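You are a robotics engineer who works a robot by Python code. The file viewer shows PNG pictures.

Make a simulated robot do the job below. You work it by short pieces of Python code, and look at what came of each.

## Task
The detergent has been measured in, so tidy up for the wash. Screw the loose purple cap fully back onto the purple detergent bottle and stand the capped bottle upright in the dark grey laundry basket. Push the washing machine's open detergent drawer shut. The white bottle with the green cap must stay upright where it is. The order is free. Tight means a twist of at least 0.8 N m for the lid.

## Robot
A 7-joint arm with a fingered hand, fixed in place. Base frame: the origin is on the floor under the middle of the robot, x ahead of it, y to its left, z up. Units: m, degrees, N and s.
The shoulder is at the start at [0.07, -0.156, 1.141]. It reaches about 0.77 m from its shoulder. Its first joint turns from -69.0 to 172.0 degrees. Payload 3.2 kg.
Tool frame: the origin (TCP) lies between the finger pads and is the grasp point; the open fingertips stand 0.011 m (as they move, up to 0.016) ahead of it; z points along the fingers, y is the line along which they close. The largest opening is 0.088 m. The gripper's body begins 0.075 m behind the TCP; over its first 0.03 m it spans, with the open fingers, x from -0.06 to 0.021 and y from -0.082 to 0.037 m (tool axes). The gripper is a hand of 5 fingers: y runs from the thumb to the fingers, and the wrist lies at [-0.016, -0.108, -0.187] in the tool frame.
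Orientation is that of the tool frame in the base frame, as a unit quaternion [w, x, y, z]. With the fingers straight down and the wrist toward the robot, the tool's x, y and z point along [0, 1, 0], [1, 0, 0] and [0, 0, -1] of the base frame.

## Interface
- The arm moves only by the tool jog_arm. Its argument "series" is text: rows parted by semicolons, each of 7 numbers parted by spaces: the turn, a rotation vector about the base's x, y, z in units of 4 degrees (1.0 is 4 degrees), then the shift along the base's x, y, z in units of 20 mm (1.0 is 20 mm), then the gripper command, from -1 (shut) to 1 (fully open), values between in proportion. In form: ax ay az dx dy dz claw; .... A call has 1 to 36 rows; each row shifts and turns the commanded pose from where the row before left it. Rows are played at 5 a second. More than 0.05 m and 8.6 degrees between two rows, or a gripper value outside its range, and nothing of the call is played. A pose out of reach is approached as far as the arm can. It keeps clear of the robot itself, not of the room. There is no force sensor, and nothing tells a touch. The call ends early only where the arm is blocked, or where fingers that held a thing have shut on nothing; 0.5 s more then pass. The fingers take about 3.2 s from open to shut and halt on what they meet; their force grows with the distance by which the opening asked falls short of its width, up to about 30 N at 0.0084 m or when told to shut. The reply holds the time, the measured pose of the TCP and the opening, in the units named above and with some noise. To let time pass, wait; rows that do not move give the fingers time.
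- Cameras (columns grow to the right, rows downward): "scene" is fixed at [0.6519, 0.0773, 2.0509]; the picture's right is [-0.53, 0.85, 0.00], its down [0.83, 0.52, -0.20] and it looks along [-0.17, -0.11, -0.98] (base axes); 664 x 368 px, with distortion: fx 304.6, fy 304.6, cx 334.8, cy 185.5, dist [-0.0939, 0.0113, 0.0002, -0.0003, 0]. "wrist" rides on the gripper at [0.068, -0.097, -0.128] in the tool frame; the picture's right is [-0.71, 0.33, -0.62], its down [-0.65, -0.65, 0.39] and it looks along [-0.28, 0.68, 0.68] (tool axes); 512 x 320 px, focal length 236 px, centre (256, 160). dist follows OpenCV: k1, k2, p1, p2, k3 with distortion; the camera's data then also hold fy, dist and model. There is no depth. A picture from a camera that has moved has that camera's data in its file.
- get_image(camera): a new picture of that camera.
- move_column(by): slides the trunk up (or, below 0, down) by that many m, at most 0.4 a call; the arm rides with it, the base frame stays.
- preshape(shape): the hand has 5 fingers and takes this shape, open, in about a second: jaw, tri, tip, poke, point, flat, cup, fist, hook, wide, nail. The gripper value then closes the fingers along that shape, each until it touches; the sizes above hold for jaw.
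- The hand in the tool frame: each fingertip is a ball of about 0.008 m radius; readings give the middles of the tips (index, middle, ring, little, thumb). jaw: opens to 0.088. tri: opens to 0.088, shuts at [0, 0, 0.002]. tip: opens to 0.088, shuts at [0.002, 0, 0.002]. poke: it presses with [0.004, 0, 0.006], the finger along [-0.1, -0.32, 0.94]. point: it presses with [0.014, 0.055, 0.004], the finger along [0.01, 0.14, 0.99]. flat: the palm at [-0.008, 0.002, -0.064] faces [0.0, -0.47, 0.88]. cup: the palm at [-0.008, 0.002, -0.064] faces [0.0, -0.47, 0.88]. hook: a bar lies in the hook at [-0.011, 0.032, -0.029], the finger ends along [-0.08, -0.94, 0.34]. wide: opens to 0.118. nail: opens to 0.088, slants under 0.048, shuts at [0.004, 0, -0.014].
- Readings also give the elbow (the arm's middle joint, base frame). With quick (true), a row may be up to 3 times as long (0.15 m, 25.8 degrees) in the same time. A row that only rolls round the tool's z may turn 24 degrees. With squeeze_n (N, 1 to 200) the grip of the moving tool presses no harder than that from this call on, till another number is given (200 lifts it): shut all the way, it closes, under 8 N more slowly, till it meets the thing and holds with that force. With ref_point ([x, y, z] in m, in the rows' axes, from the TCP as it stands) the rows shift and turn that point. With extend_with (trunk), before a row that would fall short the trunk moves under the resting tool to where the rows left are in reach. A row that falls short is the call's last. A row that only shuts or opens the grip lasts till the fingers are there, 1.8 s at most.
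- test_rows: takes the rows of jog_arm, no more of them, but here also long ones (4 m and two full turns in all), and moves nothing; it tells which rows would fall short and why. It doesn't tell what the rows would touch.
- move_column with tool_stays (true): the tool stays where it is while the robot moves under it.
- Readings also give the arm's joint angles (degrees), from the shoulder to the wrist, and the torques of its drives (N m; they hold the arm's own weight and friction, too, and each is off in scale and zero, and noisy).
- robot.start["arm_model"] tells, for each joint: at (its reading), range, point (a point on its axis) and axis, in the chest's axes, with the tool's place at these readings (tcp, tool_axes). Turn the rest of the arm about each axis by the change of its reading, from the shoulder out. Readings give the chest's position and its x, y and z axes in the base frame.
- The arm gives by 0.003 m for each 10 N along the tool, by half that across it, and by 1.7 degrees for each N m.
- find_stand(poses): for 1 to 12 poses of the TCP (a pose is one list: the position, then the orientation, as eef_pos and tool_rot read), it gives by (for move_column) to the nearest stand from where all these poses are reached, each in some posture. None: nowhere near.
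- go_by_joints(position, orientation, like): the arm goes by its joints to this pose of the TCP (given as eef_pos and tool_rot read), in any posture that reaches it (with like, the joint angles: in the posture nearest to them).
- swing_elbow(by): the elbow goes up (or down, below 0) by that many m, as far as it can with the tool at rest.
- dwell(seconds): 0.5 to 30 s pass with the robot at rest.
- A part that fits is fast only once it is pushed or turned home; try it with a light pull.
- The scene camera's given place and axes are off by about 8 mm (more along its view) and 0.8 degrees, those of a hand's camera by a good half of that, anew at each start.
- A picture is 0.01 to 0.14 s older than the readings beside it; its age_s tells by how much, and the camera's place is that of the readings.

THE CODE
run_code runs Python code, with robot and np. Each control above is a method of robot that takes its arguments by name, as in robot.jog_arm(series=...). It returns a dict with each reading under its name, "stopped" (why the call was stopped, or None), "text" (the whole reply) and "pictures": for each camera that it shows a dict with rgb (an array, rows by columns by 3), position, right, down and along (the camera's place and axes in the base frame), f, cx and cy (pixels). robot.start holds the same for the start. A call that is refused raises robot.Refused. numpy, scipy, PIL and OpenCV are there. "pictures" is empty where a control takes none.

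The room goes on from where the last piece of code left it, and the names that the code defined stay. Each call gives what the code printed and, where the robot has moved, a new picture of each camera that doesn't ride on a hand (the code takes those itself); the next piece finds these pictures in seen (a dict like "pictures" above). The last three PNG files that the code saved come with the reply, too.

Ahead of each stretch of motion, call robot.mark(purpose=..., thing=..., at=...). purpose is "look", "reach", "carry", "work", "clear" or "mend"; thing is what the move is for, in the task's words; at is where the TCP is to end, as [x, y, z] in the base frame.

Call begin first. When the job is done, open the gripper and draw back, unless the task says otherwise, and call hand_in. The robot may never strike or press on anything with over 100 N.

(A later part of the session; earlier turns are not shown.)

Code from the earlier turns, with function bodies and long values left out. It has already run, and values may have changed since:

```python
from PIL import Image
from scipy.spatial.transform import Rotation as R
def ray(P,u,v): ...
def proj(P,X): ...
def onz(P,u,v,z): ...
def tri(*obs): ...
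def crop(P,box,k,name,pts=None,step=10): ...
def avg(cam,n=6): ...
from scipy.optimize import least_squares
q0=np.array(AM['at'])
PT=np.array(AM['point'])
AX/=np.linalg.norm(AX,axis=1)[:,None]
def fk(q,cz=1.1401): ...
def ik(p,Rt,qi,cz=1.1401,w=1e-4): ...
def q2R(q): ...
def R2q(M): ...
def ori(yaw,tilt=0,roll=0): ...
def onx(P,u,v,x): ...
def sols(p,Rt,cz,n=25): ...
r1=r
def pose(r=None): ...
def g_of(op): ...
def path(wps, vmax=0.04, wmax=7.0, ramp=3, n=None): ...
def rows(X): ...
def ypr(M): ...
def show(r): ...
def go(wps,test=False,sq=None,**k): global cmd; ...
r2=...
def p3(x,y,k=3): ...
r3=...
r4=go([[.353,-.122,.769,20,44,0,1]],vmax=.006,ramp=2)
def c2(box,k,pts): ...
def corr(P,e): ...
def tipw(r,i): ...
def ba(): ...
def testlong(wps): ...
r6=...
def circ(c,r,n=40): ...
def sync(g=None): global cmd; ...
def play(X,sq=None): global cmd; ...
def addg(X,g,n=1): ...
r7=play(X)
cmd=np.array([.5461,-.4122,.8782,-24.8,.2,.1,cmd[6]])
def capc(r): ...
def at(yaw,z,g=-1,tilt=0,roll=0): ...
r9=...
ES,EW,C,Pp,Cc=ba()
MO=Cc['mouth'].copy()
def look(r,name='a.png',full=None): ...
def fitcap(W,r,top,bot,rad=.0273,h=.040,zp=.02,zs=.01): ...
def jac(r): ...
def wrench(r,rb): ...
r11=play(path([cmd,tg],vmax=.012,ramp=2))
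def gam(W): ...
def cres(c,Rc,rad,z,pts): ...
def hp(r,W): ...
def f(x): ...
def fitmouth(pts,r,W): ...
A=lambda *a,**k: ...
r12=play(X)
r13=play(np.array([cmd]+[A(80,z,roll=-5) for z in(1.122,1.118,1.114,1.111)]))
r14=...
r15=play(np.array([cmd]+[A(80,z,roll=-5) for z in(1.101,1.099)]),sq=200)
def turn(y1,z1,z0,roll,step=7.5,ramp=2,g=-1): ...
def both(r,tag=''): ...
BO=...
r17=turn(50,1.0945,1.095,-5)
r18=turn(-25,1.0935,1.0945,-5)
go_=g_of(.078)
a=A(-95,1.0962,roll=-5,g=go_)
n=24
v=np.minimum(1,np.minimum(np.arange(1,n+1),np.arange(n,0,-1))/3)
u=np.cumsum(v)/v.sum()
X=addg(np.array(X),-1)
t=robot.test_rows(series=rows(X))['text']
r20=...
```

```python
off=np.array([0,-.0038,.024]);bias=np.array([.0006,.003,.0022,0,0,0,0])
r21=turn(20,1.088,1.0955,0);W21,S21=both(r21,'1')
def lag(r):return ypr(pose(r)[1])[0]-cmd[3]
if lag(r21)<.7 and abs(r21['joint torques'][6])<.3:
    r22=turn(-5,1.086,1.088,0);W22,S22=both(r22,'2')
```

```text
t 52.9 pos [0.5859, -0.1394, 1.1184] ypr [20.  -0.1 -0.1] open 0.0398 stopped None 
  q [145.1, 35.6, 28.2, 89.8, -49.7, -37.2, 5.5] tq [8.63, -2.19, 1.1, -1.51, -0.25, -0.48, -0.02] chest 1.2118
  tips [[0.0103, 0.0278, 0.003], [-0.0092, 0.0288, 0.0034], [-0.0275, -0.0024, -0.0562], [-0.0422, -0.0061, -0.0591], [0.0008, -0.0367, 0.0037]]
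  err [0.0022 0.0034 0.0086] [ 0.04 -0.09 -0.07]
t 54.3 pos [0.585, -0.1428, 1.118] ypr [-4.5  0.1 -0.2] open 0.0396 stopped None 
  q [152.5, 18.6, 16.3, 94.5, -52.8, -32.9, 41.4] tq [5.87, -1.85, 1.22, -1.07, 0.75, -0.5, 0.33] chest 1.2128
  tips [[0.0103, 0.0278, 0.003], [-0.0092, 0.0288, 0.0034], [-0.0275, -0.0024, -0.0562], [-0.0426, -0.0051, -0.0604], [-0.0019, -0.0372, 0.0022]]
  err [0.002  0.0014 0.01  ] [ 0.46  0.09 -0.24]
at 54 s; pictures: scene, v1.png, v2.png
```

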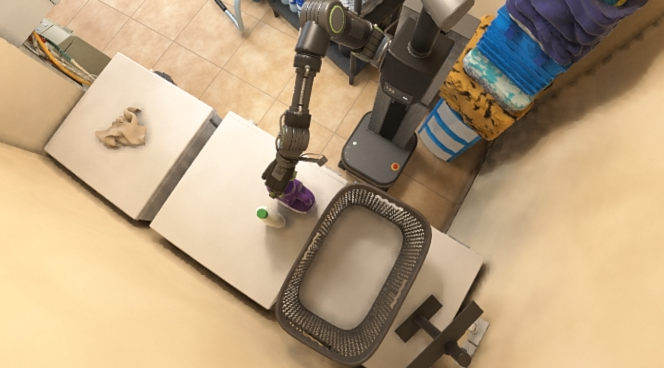

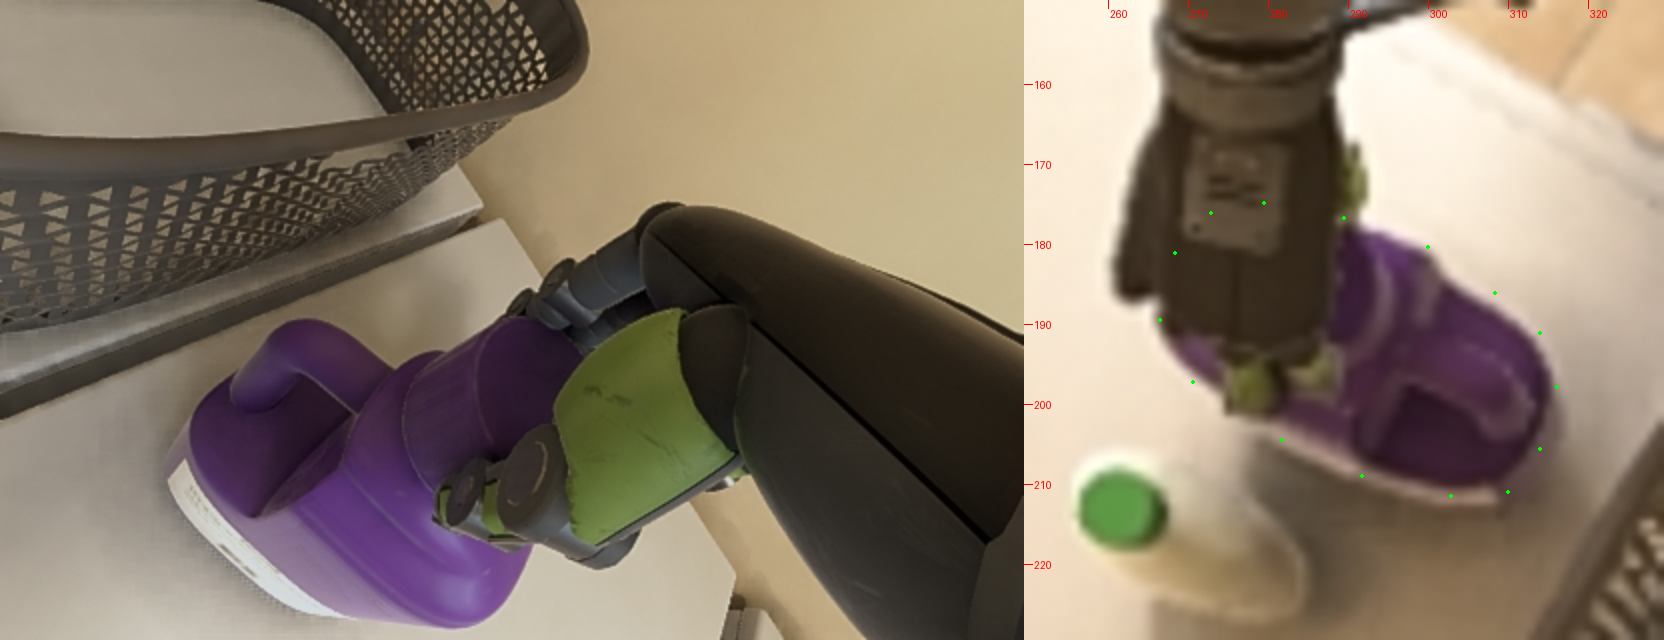

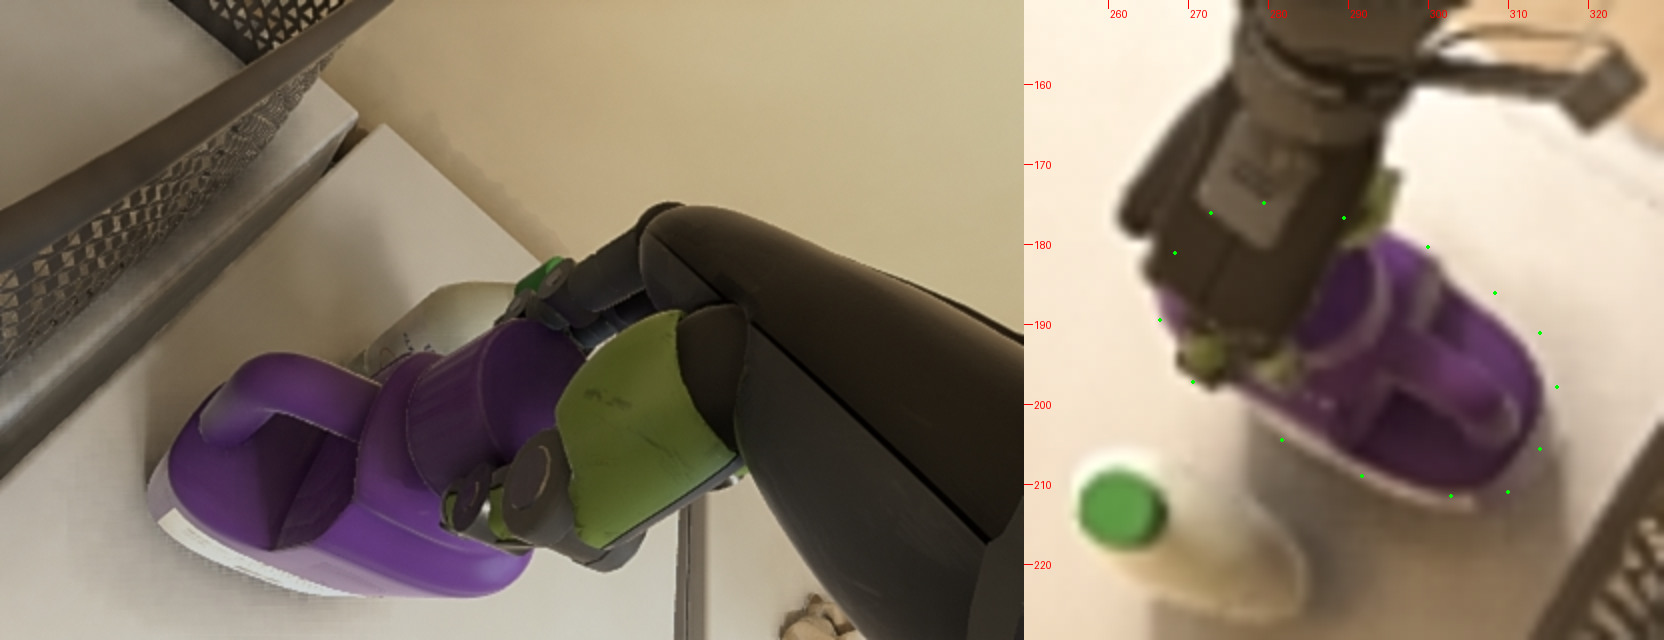

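```python
free=[robot.start,r1,r2,r3,r4,r6,r7,r9,r11,r12,r13,r14,r15,r20]
def frames(q):
    Rm=np.eye(3);t=np.zeros(3);out=[]
    for i in range(7):
        pi=Rm@PT[i]+t;ai=Rm@AX[i]
        Ri=R.from_rotvec(AX[i]*np.radians(q[i]-q0[i])).as_matrix()
        t=t+Rm@(PT[i]-Ri@PT[i]);Rm=Rm@Ri;out.append((pi,ai,Rm.copy(),t.copy()))
    return out
def greg(q):
    F=frames(q);Y=np.zeros((7,35));gv=np.array([0,0,9.81])
    for l in range(7):
        pl,_,Rl,_=F[l]
        for j in range(l+1):
            pj,aj=F[j][:2];Y[j,4*l]=aj@np.cross(pl-pj,gv)
            for k in range(3):Y[j,4*l+1+k]=aj@np.cross(Rl[:,k],gv)
    Y[:,28:]=np.eye(7);return Y
sg=np.array([.8,.6,.35,.25,.12,.2,.04])
Y=np.vstack([greg(r['joint angles'])/sg[:,None] for r in free]);b=np.concatenate([np.array(r['joint torques'])/sg for r in free])
pr=np.r_[[.7,.1,.1,.1]*7,sg];p0=np.r_[[.9,0,0,0]*7,np.zeros(7)]
th=np.linalg.lstsq(np.vstack([Y,np.diag(1/pr)]),np.r_[b,p0/pr],rcond=None)[0]
def ext(r):
    dt=np.array(r['joint torques'])-greg(r['joint angles'])@th;J=jac(r)
    Am=np.vstack([J.T/sg[:,None],np.diag([.1,.1,.005,1/.4,1/.4,.1])]);w=np.linalg.lstsq(Am,np.r_[dt/sg,np.zeros(6)],rcond=None)[0]
    return dt.round(2),w.round(2),np.sqrt(np.diag(np.linalg.inv(Am.T@Am))).round(2)
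for n in('r5','r8','r9','r10','r14','r15','r16','r17','r18','r19','r20','r21','r22'):
    r=globals()[n];print(n,*ext(r),r['chest position'],r['chest axes'][2])
crop(W22,(60,150,300,310),6,'a.png',pts=proj(corr(W22,EW),[Pp['label'],Pp['labelBL'],Pp['labelTR'],Pp['labelBR']]));crop(W21,(60,150,300,320),6,'b.png',pts=proj(corr(W21,EW),[Pp['label'],Pp['labelBL'],Pp['labelTR'],Pp['labelBR']]))
```

```text
r5 [ 1.99  0.34  1.39 -0.37  0.39  0.13  0.08] [ 5.46  0.26 -2.63  0.16 -0.04 -0.09] [1.75 1.36 1.9  0.14 0.3  0.3 ] [-0.0025, -0.0013, 1.2131] [-0.0016, -0.0014, 1.0]
r8 [-0.48  0.6   0.35  0.49 -0.1  -0.23 -0.03] [ 0.04  0.31 -1.12  0.11  0.09  0.09] [2.4  1.28 2.94 0.38 0.28 0.24] [0.0018, -0.0015, 1.2119] [0.0008, -0.0016, 1.0]
r9 [ 0.06  0.18 -0.22  0.1   0.13 -0.06  0.01] [-0.42 -0.19 -0.39  0.17 -0.01  0.01] [2.11 0.8  1.03 0.21 0.38 0.23] [0.0009, 0.0001, 1.212] [0.0012, -0.0013, 1.0]
r10 [-18.32   0.19  -7.28   4.52  -3.92  -1.57  -0.54] [  0.75  -4.66 -26.7   -0.16   0.62   0.69] [2.07 0.8  1.   0.21 0.37 0.22] [-0.0024, 0.0009, 1.213] [-0.0027, 0.0005, 1.0]
r14 [-0.13  0.73 -0.32  0.21 -0.04 -0.08 -0.04] [-1.01 -0.74 -0.8   0.17 -0.13  0.01] [1.99 0.82 0.97 0.21 0.36 0.21] [0.0007, -0.0011, 1.2119] [0.0011, -0.0012, 1.0]
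r15 [ 1.39  0.32 -0.44 -0.44 -0.3   0.6  -0.02] [ 1.05 -0.35 -0.28 -0.15 -0.23 -0.23] [1.99 0.82 0.98 0.21 0.36 0.22] [0.0008, 0.0003, 1.2131] [0.0004, -0.0008, 1.0]
r16 [-2.9   0.97 -1.47  0.34 -0.94  0.43 -0.09] [ 1.69 -0.8  -5.45 -0.11 -0.17 -0.15] [1.99 0.81 0.98 0.21 0.36 0.21] [-0.0014, -0.0025, 1.2131] [-0.0007, -0.0009, 1.0]
r17 [-0.76  0.99 -1.8  -0.11 -0.87  0.51 -0.02] [ 1.33 -1.43 -4.   -0.27 -0.42 -0.46] [2.04 0.93 1.05 0.22 0.34 0.19] [-0.0008, -0.0011, 1.213] [-0.0005, -0.0005, 1.0]
r18 [-2.94 -0.34  0.47  1.51  0.18 -0.91  0.05] [-0.42  0.86 -3.28 -0.24  0.34 -0.38] [2.15 0.89 1.26 0.24 0.34 0.18] [0.0013, -0.0003, 1.2118] [0.0004, -0.0004, 1.0]
r19 [-3.36 -0.01  1.62  0.92  0.7   0.06  0.11] [ 0.91  1.98 -4.65 -0.06  0.09 -0.26] [2.15 1.   0.86 0.21 0.38 0.23] [0.0018, -0.0001, 1.2122] [0.0007, -0.0004, 1.0]
r20 [ 1.15  0.41 -0.65 -0.67 -0.15  0.2  -0.02] [ 0.96 -1.53  0.38  0.08  0.01 -0.01] [2.02 0.77 1.02 0.21 0.36 0.22] [0.0002, 0.0001, 1.2117] [0.0006, -0.0006, 1.0]
r21 [-4.7   1.28 -2.99  2.26 -0.31 -1.43 -0.03] [-2.7  -2.11 -7.5  -0.05 -0.09 -0.19] [2.09 1.01 1.15 0.23 0.34 0.17] [-0.0006, -0.0021, 1.2118] [-0.0004, -0.0007, 1.0]
r22 [-7.02  0.32 -0.75  3.5   0.94 -1.24  0.32] [ 0.84  2.21 -9.5   0.08  0.59 -0.41] [2.13 0.99 1.32 0.24 0.33 0.17] [-0.0005, -0.0027, 1.2128] [-0.0005, -0.0013, 1.0]
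at 54 s; pictures: a.png, b.png
```

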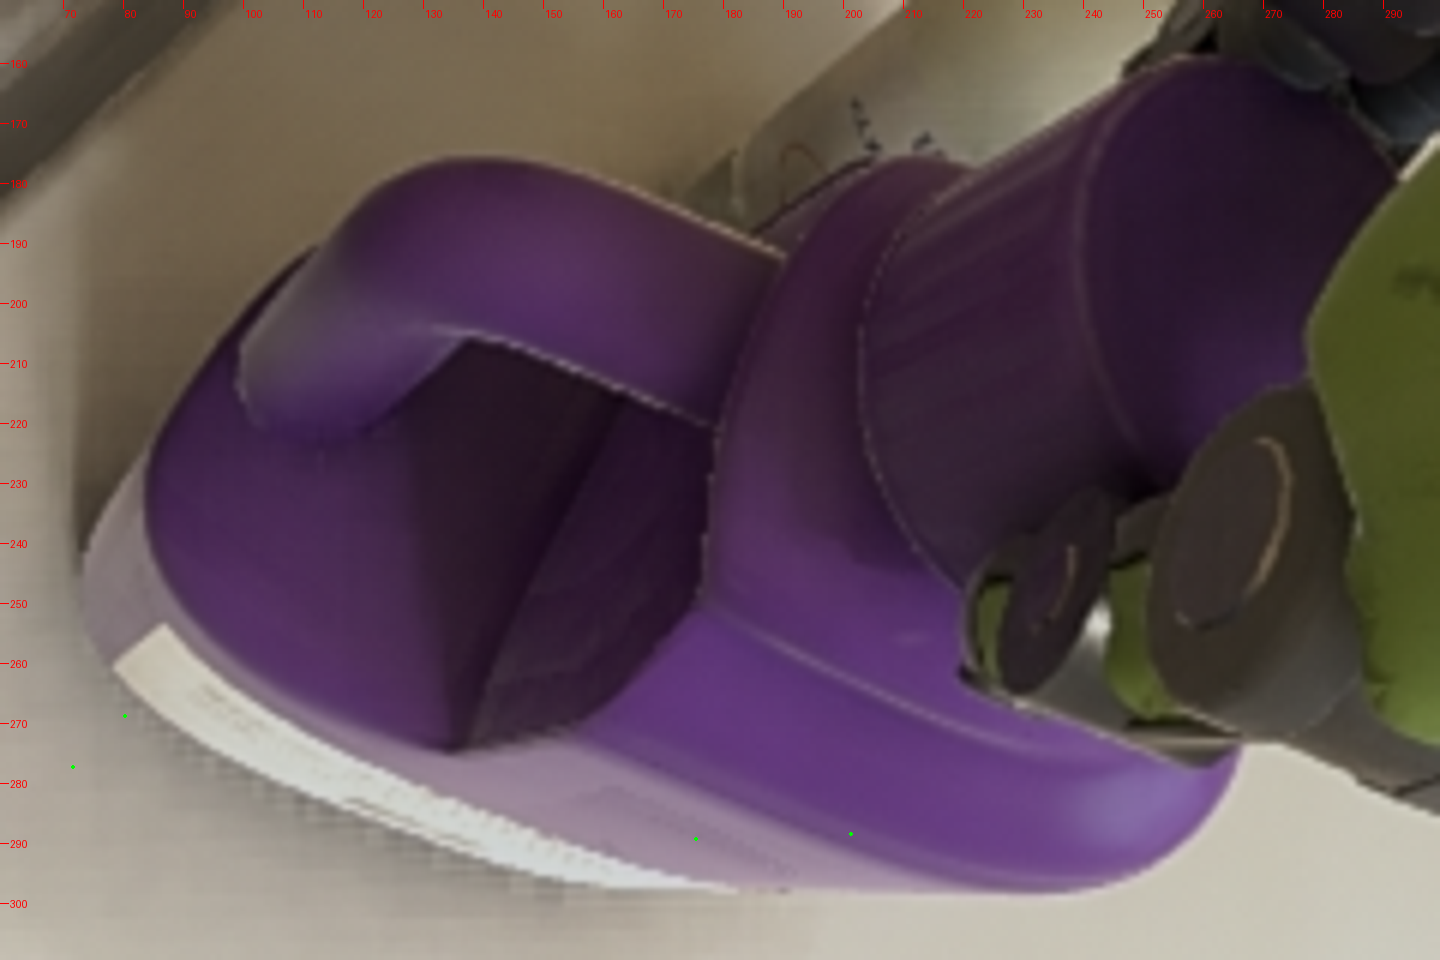

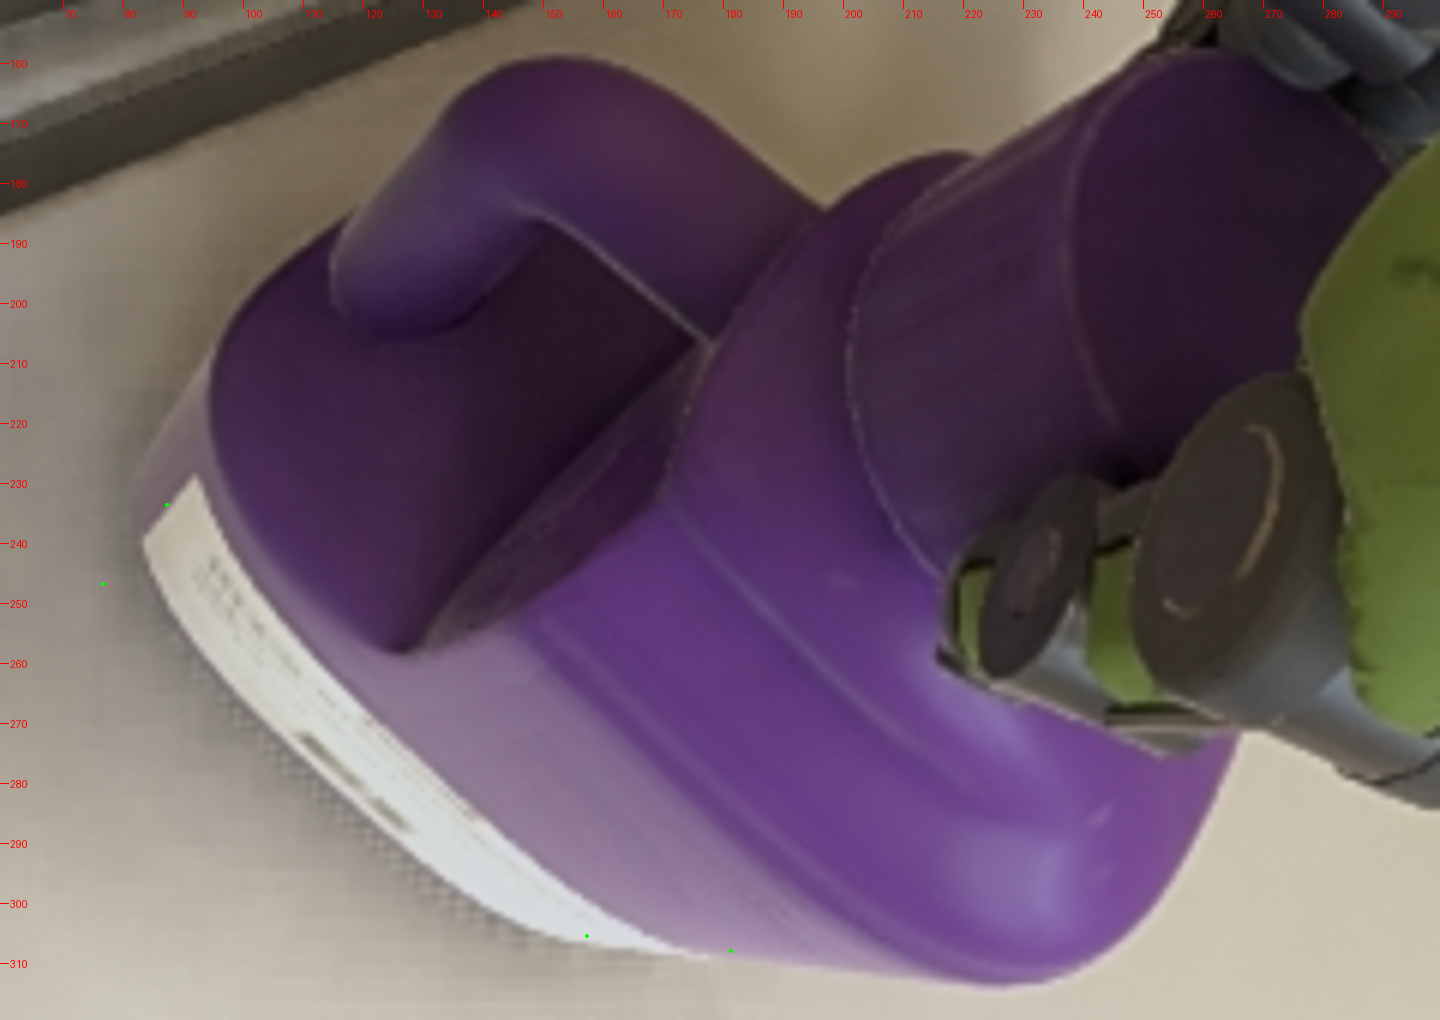

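```python
def byaw(W,uv):
    X=onz(corr(W,EW),*uv,Pp['label'][2]);a=lambda X:np.degrees(np.arctan2(X[1]-MO[1],X[0]-MO[0]));return round(a(X)-a(Pp['label']),1),round(np.linalg.norm(X[:2]-MO[:2]),4)
print(byaw(W21,c2((60,150),6,[(196,474)])[0]),byaw(W22,c2((60,150),6,[(165,622)])[0]),np.linalg.norm(Pp['label'][:2]-MO[:2]))
bias=np.array([-.0012,.003,.0022,0,0,0,0])
a=A(-5,1.070);X=np.array([cmd+(a-cmd)*k for k in(0,.25,.5,.75,1)]+[A(y,1.070) for y in(-8,-11,-14,-17)])
robot.mark(purpose='work',thing='purple cap',at=[.585,-.143,1.117])
r23=play(X);W23,S23=both(r23,'1');print(*ext(r23),r23['chest position'])
crop(W23,(60,150,300,310),6,'a.png')
```

```text
(np.float64(-4.4), np.float64(0.0718)) (np.float64(-10.3), np.float64(0.0687)) 0.07413564458643261
t 56.5 pos [0.5873, -0.1398, 1.1145] ypr [-16.3   0.8   0.1] open 0.0393 stopped None 
  q [152.4, 9.0, 12.4, 93.3, -50.3, -33.2, 55.5] tq [-5.72, -0.97, -1.49, 4.65, 1.53, -2.56, 0.08] chest 1.2122
  tips [[0.0108, 0.0249, 0.0024], [-0.0095, 0.0275, 0.0027], [-0.0275, -0.0024, -0.0562], [-0.0426, -0.0051, -0.0604], [-0.0114, -0.0375, -0.0005]]
  err [0.0027 0.0055 0.0228] [0.74 0.8  0.11]
[-18.87   0.11  -2.22   9.41   1.8   -3.16   0.07] [  4.82   1.31 -27.08  -0.04   1.62  -0.68] [2.14 0.95 1.35 0.24 0.33 0.17] [-0.0039, 0.0013, 1.2122]
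at 56 s; pictures: scene, v1.png, a.png
```

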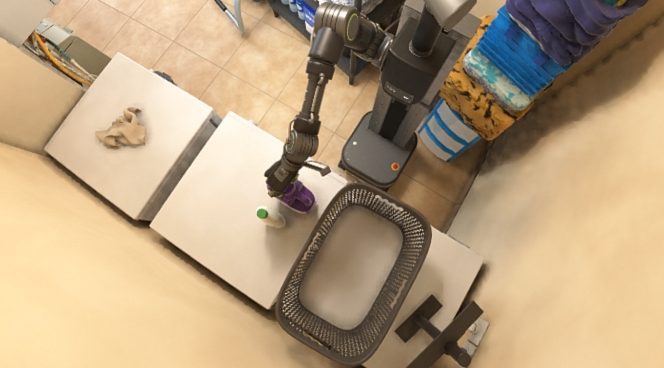

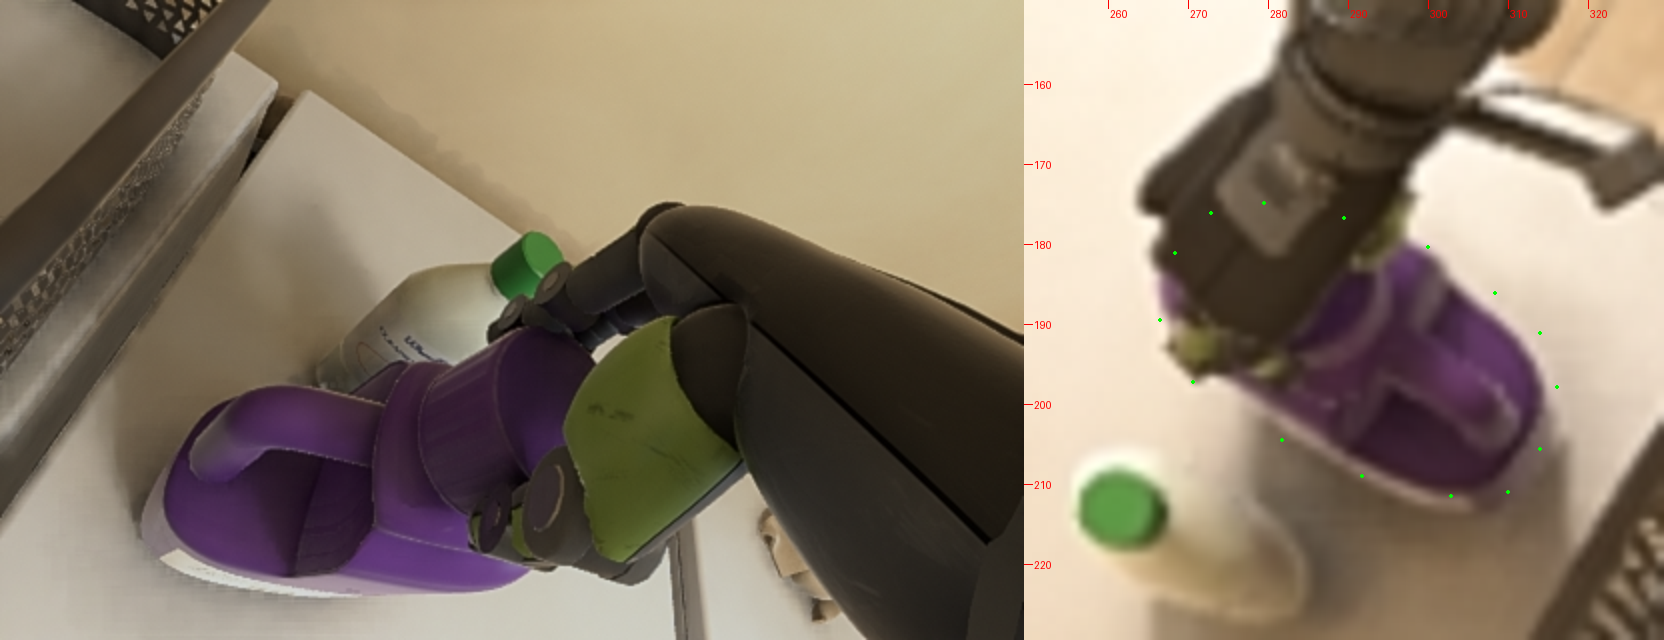

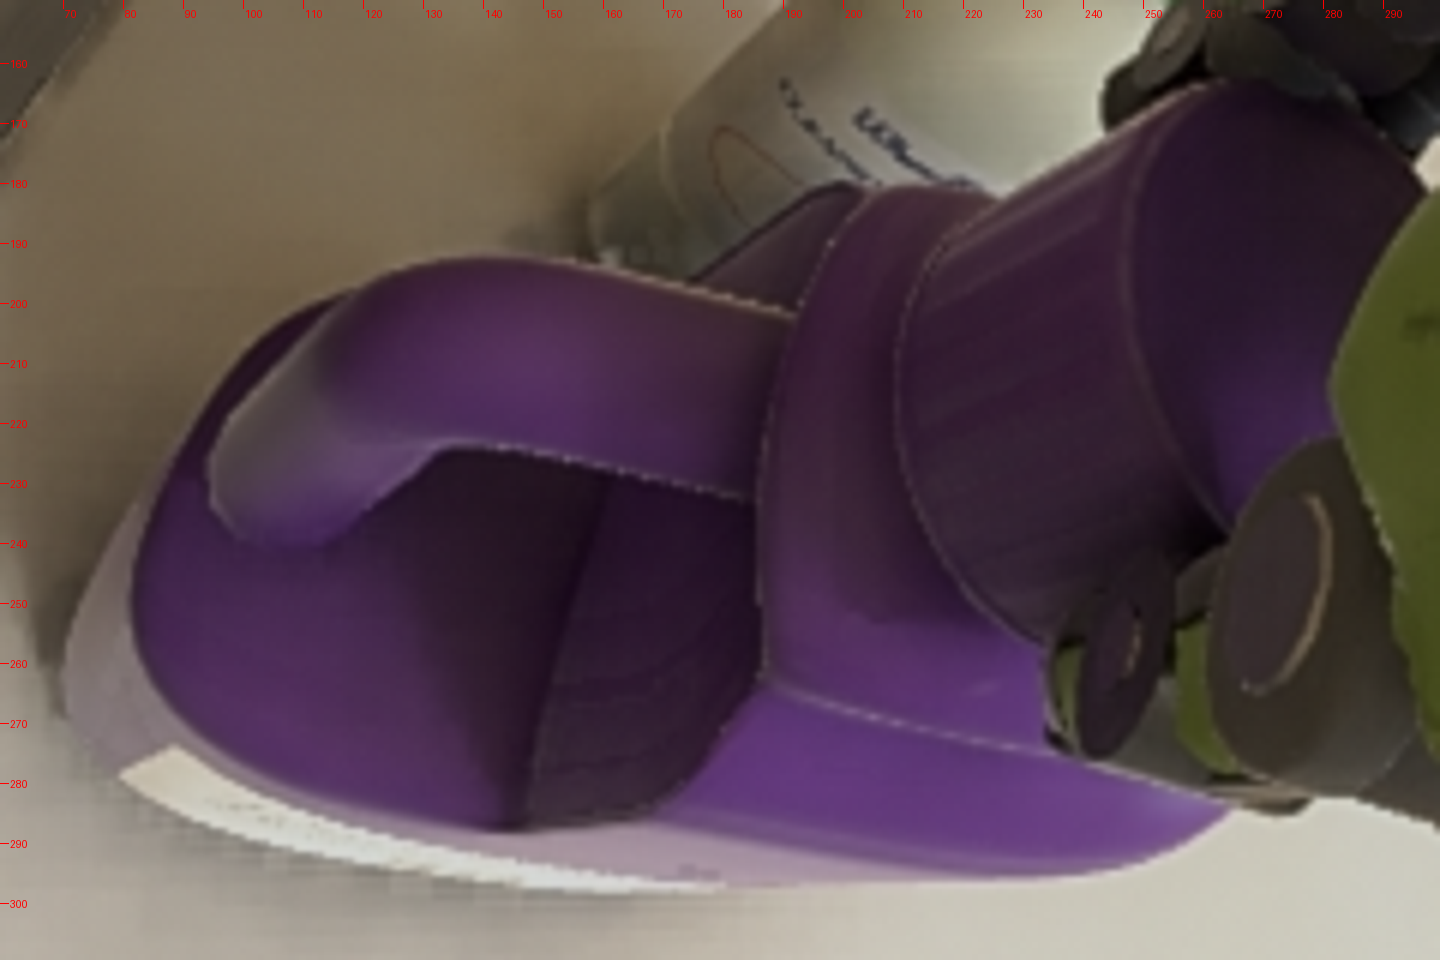

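```python
print(byaw(W23,c2((60,150),6,[(176,744)])[0]))
X=np.array([cmd]+[A(y,1.070) for y in(-19,-21,-23)])
r24=play(X);W24,S24=both(r24,'1');print(*ext(r24),r24['chest position'])
crop(W24,(60,150,300,310),6,'a.png')
```

```text
(np.float64(-12.0), np.float64(0.07))
t 57.4 pos [0.5873, -0.14, 1.1141] ypr [-22.3   1.1   0.1] open 0.0374 stopped None 
  q [152.3, 4.9, 11.0, 92.6, -48.6, -34.8, 61.6] tq [-6.04, -0.23, -1.48, 4.54, 1.9, -2.66, 0.22] chest 1.2122
  tips [[0.0117, 0.0229, 0.0026], [-0.0088, 0.0287, 0.0031], [-0.0275, -0.0024, -0.0562], [-0.0426, -0.0051, -0.0604], [-0.0139, -0.0372, -0.0006]]
  err [0.0017 0.0053 0.0229] [0.73 1.14 0.06]
[-19.26   0.35  -1.67   9.33   2.21  -3.19   0.21] [  5.15   0.94 -26.72   0.09   1.88  -0.97] [2.13 0.93 1.35 0.24 0.33 0.18] [-0.0037, 0.0017, 1.2122]
at 57 s; pictures: scene, v1.png, a.png
```

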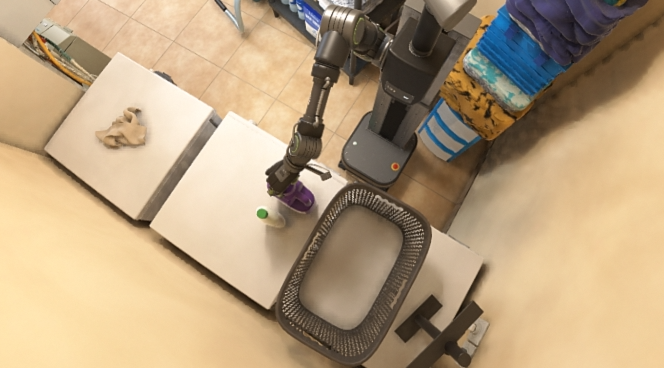

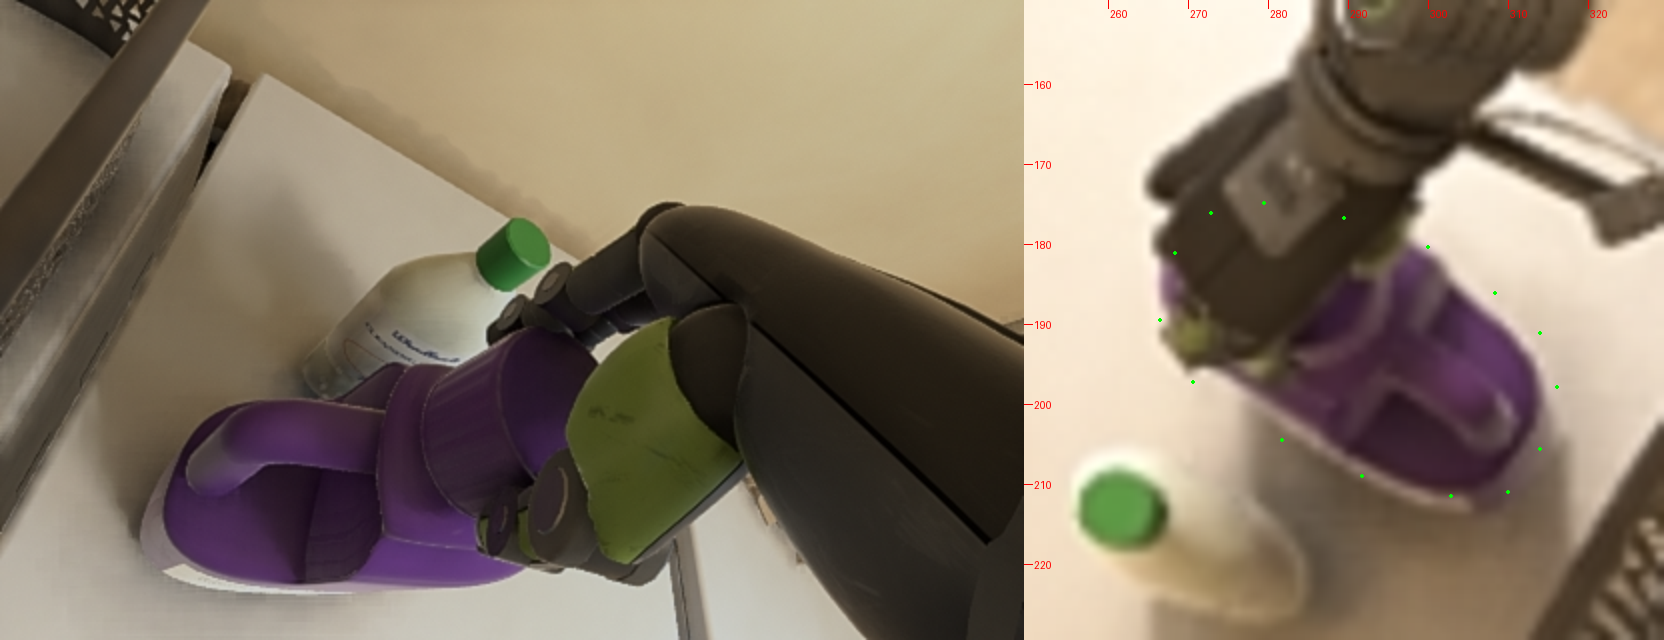

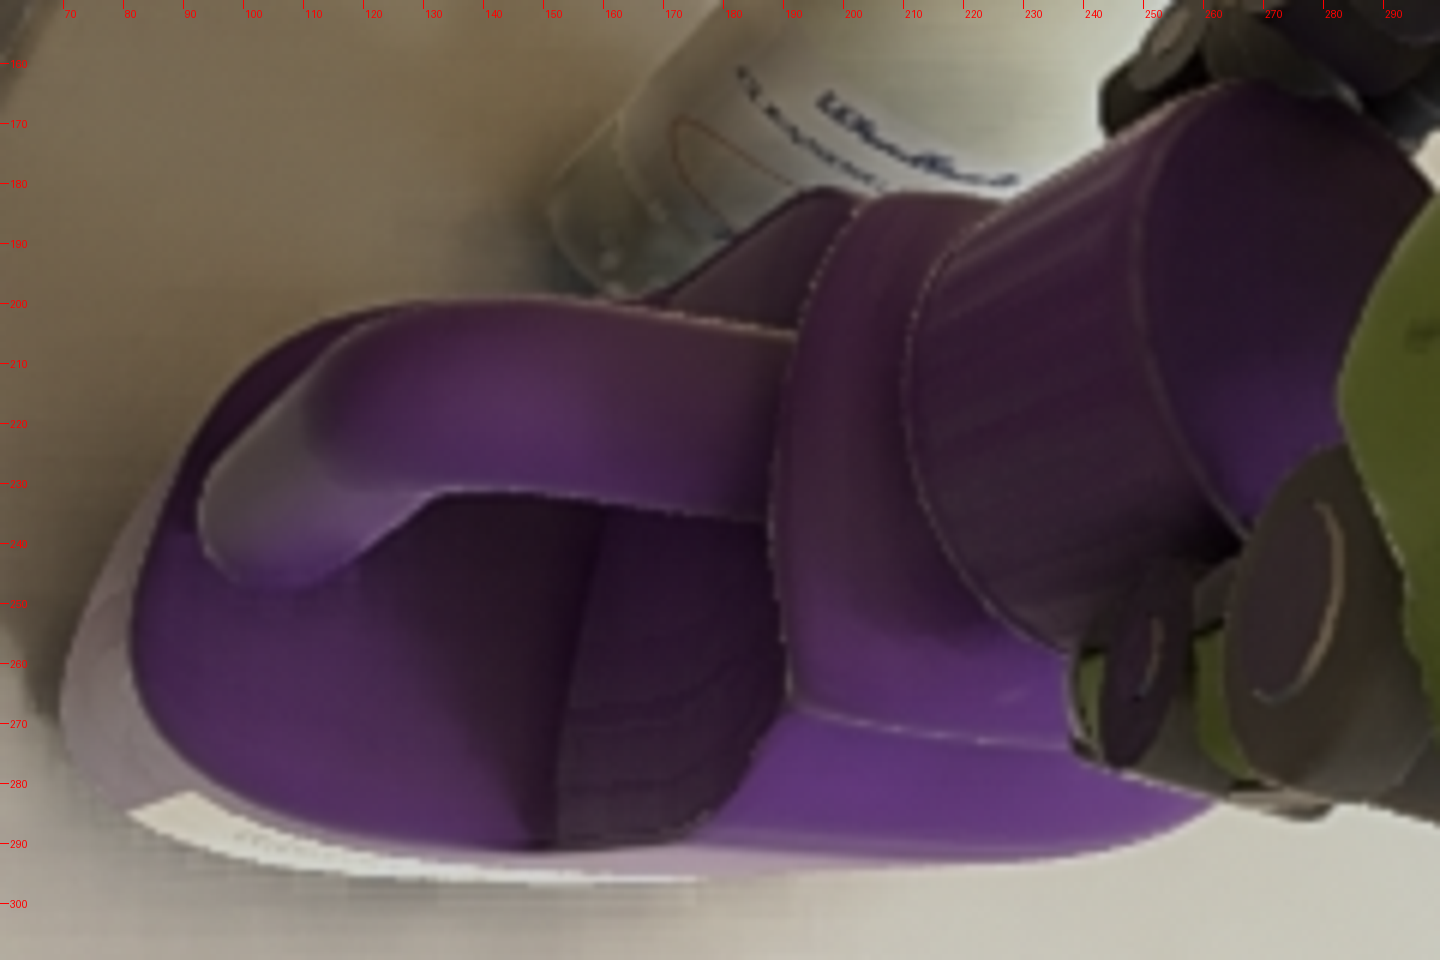

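```python
print(byaw(W24,c2((60,150),6,[(192,790)])[0]))
X=np.array([cmd]+[A(y,z) for y,z in((-25,1.069),(-27,1.068),(-29,1.068))])
r25=play(X);W25,S25=both(r25,'1');print(*ext(r25),r25['chest position'])
crop(W25,(60,150,300,310),6,'a.png')
```

```text
(np.float64(-10.7), np.float64(0.0702))
t 58.6 pos [0.5876, -0.1413, 1.1143] ypr [-28.    1.1   0.3] open 0.0372 stopped None 
  q [151.9, 1.3, 10.0, 91.4, -46.7, -37.2, 66.8] tq [-6.73, 0.17, -1.24, 5.5, 2.32, -3.12, 0.23] chest 1.2122
  tips [[0.0117, 0.0229, 0.0026], [-0.0088, 0.0287, 0.0031], [-0.0275, -0.0024, -0.0562], [-0.0426, -0.0051, -0.0604], [-0.0159, -0.0371, -0.001]]
  err [0.0024 0.0051 0.025 ] [1.   1.1  0.27]
[-20.05   0.3   -0.96  10.28   2.68  -3.57   0.22] [  2.64   1.15 -27.04   0.08   2.03  -1.24] [2.12 0.92 1.33 0.24 0.32 0.18] [-0.0034, 0.0016, 1.2122]
at 59 s; pictures: scene, v1.png, a.png
```

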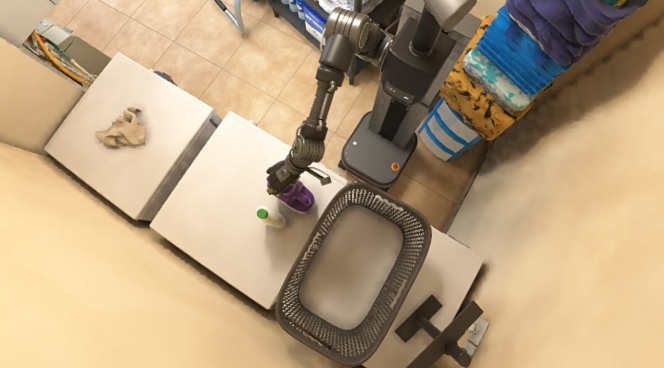

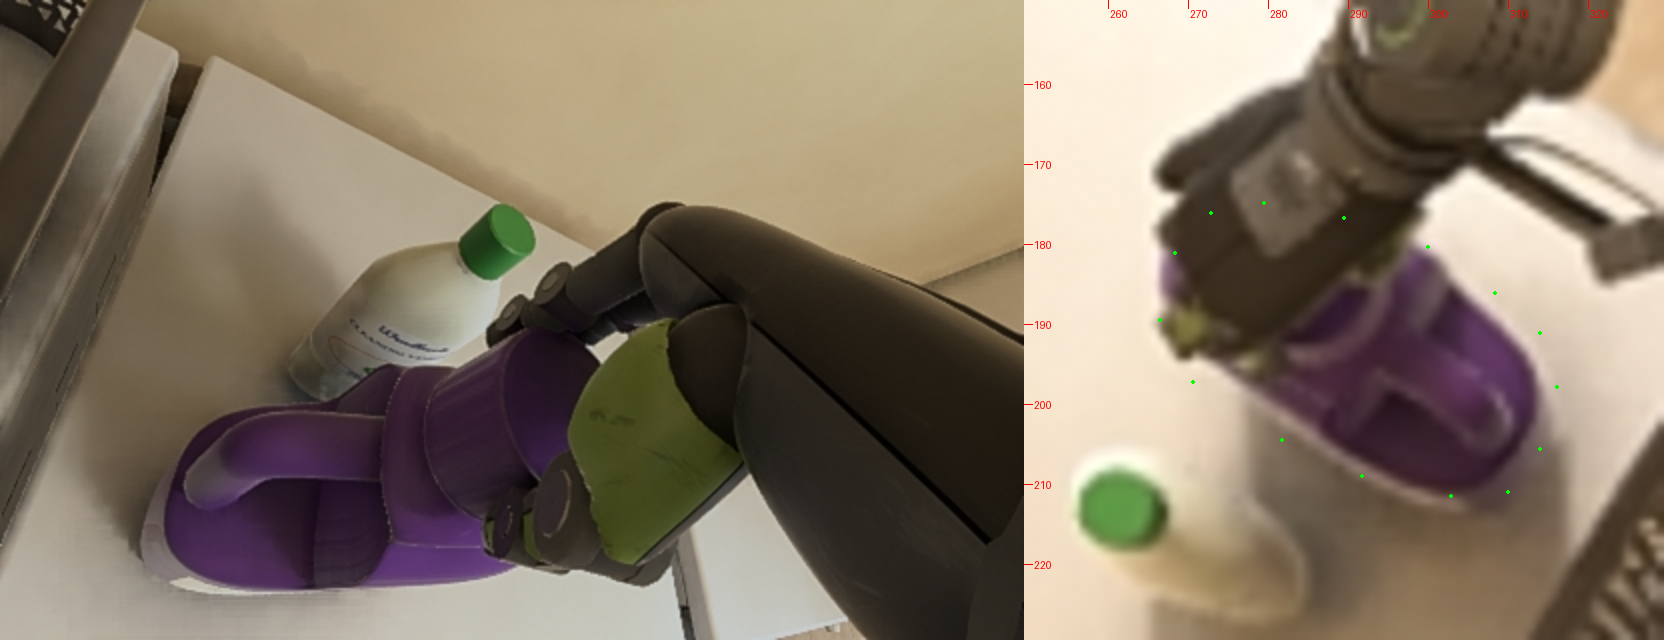

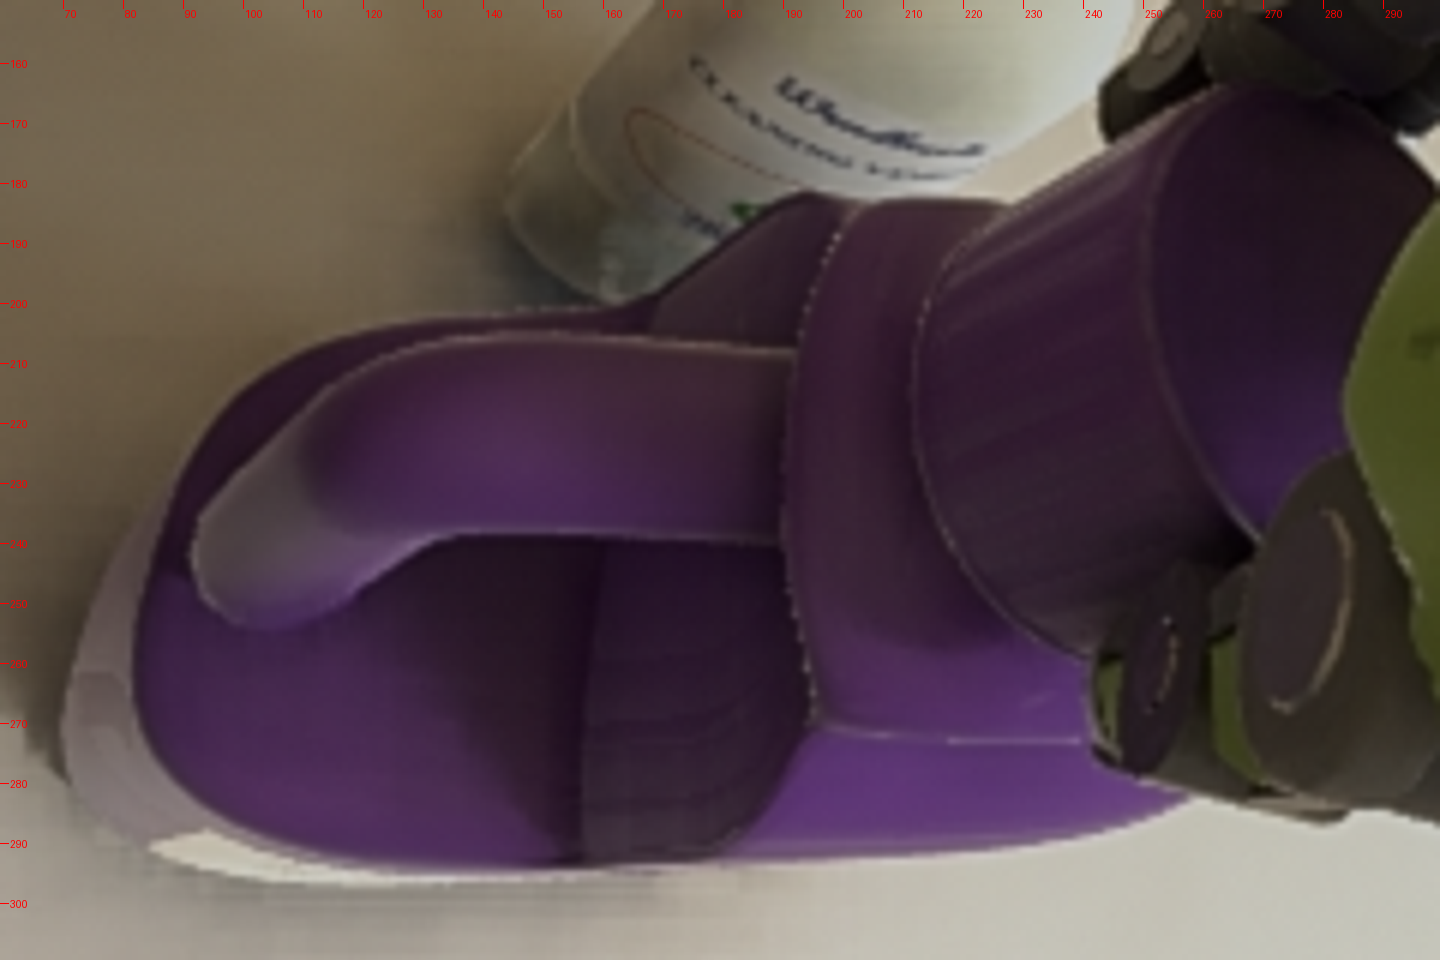

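```python
CON=['r10','r16','r17','r18','r19','r21','r22','r23','r24','r25']
def joint_est(CON,free=free,verbose=True):
    rs=[globals()[n] for n in CON];Yf=[greg(r['joint angles']) for r in free];Yc=[greg(r['joint angles']) for r in rs];Js=[jac(r) for r in rs];Ms=[pose(r)[1] for r in rs]
    cc=[]
    for r in rs:
        t=np.array(r['fingertips']);cc.append((t[4]+(t[0]+t[1])/2)/2)
    def f(x):
        th=x[:35];sc=x[35:42];out=[(th-p0)/pr,(sc-1)/.08]
        for r,Yi in zip(free,Yf):out.append((sc*(Yi@th)-r['joint torques'])/sg)
        for j,(r,Yi,J,M,c) in enumerate(zip(rs,Yc,Js,Ms,cc)):
            w=x[42+6*j:48+6*j];Wb=np.r_[M@w[:3],M@(w[3:]+np.cross(c,w[:3]))]
            out+=[(sc*(Yi@th+J.T@Wb)-r['joint torques'])/sg,w/[5,5,100,.5,.25,5]]
        return np.concatenate(out)
    s=least_squares(f,np.r_[th,np.ones(7),np.zeros(6*len(rs))]);sd=np.sqrt(np.diag(np.linalg.inv(s.jac.T@s.jac)))
    print('scale',s.x[35:42],'chi',np.sqrt(np.mean(s.fun**2)))
    for j,n in enumerate(CON):print(n,s.x[42+6*j:48+6*j].round(2),sd[42+6*j:48+6*j].round(2))
    return s.x
xe=joint_est(CON)
print(jac(r25).T@np.kron(np.eye(2),pose(r25)[1]))
print(byaw(W25,c2((60,150),6,[(207,830)])[0]))
```

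```text
scale [1.1522 0.98   0.8532 0.7282 1.1052 1.1148 0.999 ] chi 0.6750107444834778
r10 [ 2.43 -2.94 30.55 -0.03  0.07 -0.43] [1.45 0.99 1.72 0.28 0.24 0.16]
r16 [-1.71 -0.57  6.18 -0.   -0.07  0.08] [1.37 0.99 1.11 0.23 0.23 0.14]
r17 [-3.04  0.58  4.7   0.04 -0.15  0.25] [1.14 1.65 1.19 0.32 0.22 0.15]
r18 [-0.11 -0.41  5.06  0.17 -0.11  0.22] [1.06 1.96 1.34 0.36 0.21 0.14]
r19 [ 0.34 -0.91  6.45  0.02  0.02  0.21] [1.46 1.13 1.09 0.25 0.24 0.15]
r21 [-0.45 -2.33  9.92 -0.16 -0.07  0.19] [0.84 2.17 1.34 0.39 0.19 0.14]
r22 [ 2.84 -0.77 12.38  0.19 -0.03  0.46] [0.97 2.07 1.51 0.38 0.2  0.14]
r23 [-0.34 -3.55 32.46  0.08 -0.07  0.45] [1.1  2.14 2.23 0.38 0.21 0.14]
r24 [-1.28 -3.03 32.24  0.37 -0.07  0.63] [1.17 2.05 2.23 0.37 0.21 0.14]
r25 [-3.36 -5.44 33.34  0.3  -0.1   0.75] [1.24 1.99 2.31 0.36 0.21 0.14]
[[ 0.05    0.098  -0.5184 -0.883   0.4694  0.0036]
 [-0.1353  0.0796 -0.0116  0.4112  0.77    0.4878]
 [ 0.4423 -0.246  -0.0204  0.2061  0.4428 -0.8726]
 [-0.1491 -0.2721  0.3693  0.803  -0.5861 -0.1077]
 [ 0.0716 -0.0961  0.0491  0.554   0.6675  0.4975]
 [ 0.197   0.0647 -0.0532 -0.3908  0.7362 -0.5526]
 [ 0.0264  0.0129 -0.0095 -0.0032  0.5992  0.8006]]
(np.float64(-11.7), np.float64(0.071))
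at 59 s; pictures: none, as the robot has not moved
```

```python
X=np.array([cmd]+[A(y,z) for y,z in((-32,1.068),(-35,1.068),(-38,1.068))])
r26=play(X);W26,S26=both(r26,'1');CON.append('r26');xe=joint_est(CON)
crop(W26,(60,150,300,310),6,'a.png')
```

```text
t 59.5 pos [0.5867, -0.1433, 1.1139] ypr [-36.5   1.    0.4] open 0.0367 stopped None 
  q [150.6, -1.9, 9.7, 88.9, -45.6, -42.3, 74.7] tq [-6.61, 0.31, 0.12, 5.07, 3.11, -2.26, 0.43] chest 1.212
  tips [[0.012, 0.0227, 0.0028], [-0.0083, 0.0292, 0.0029], [-0.0275, -0.0024, -0.0562], [-0.0426, -0.0051, -0.0604], [-0.0189, -0.0368, -0.0012]]
  err [0.0012 0.003  0.0245] [1.49 0.97 0.41]
scale [1.1471 0.9725 0.8521 0.7234 1.1191 1.1242 0.9946] chi 0.6665503998691277
r10 [ 2.44 -2.89 30.72 -0.08  0.07 -0.43] [1.45 0.99 1.72 0.28 0.24 0.16]
r16 [-1.7  -0.59  6.2  -0.02 -0.07  0.08] [1.36 0.99 1.11 0.23 0.23 0.14]
r17 [-3.05  0.55  4.73  0.03 -0.14  0.25] [1.14 1.65 1.19 0.31 0.22 0.15]
r18 [-0.11 -0.32  5.16  0.17 -0.11  0.22] [1.06 1.96 1.34 0.36 0.21 0.14]
r19 [ 0.35 -0.86  6.52  0.01  0.02  0.2 ] [1.45 1.14 1.1  0.25 0.24 0.15]
r21 [-0.45 -2.27 10.03 -0.17 -0.06  0.18] [0.84 2.17 1.34 0.39 0.19 0.14]
r22 [ 2.85 -0.72 12.54  0.16 -0.03  0.47] [0.97 2.07 1.51 0.37 0.2  0.14]
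r23 [-0.31 -3.47 32.82  0.03 -0.07  0.45] [1.1  2.11 2.21 0.37 0.21 0.14]
r24 [-1.25 -2.94 32.61  0.31 -0.06  0.63] [1.16 2.02 2.22 0.36 0.21 0.14]
r25 [-3.33 -5.33 33.76  0.24 -0.1   0.75] [1.23 1.96 2.29 0.35 0.21 0.14]
r26 [-1.51 -5.15 34.03  0.31 -0.07  0.87] [1.3  1.73 2.2  0.34 0.22 0.14]
at 60 s; pictures: scene, v1.png, a.png
```

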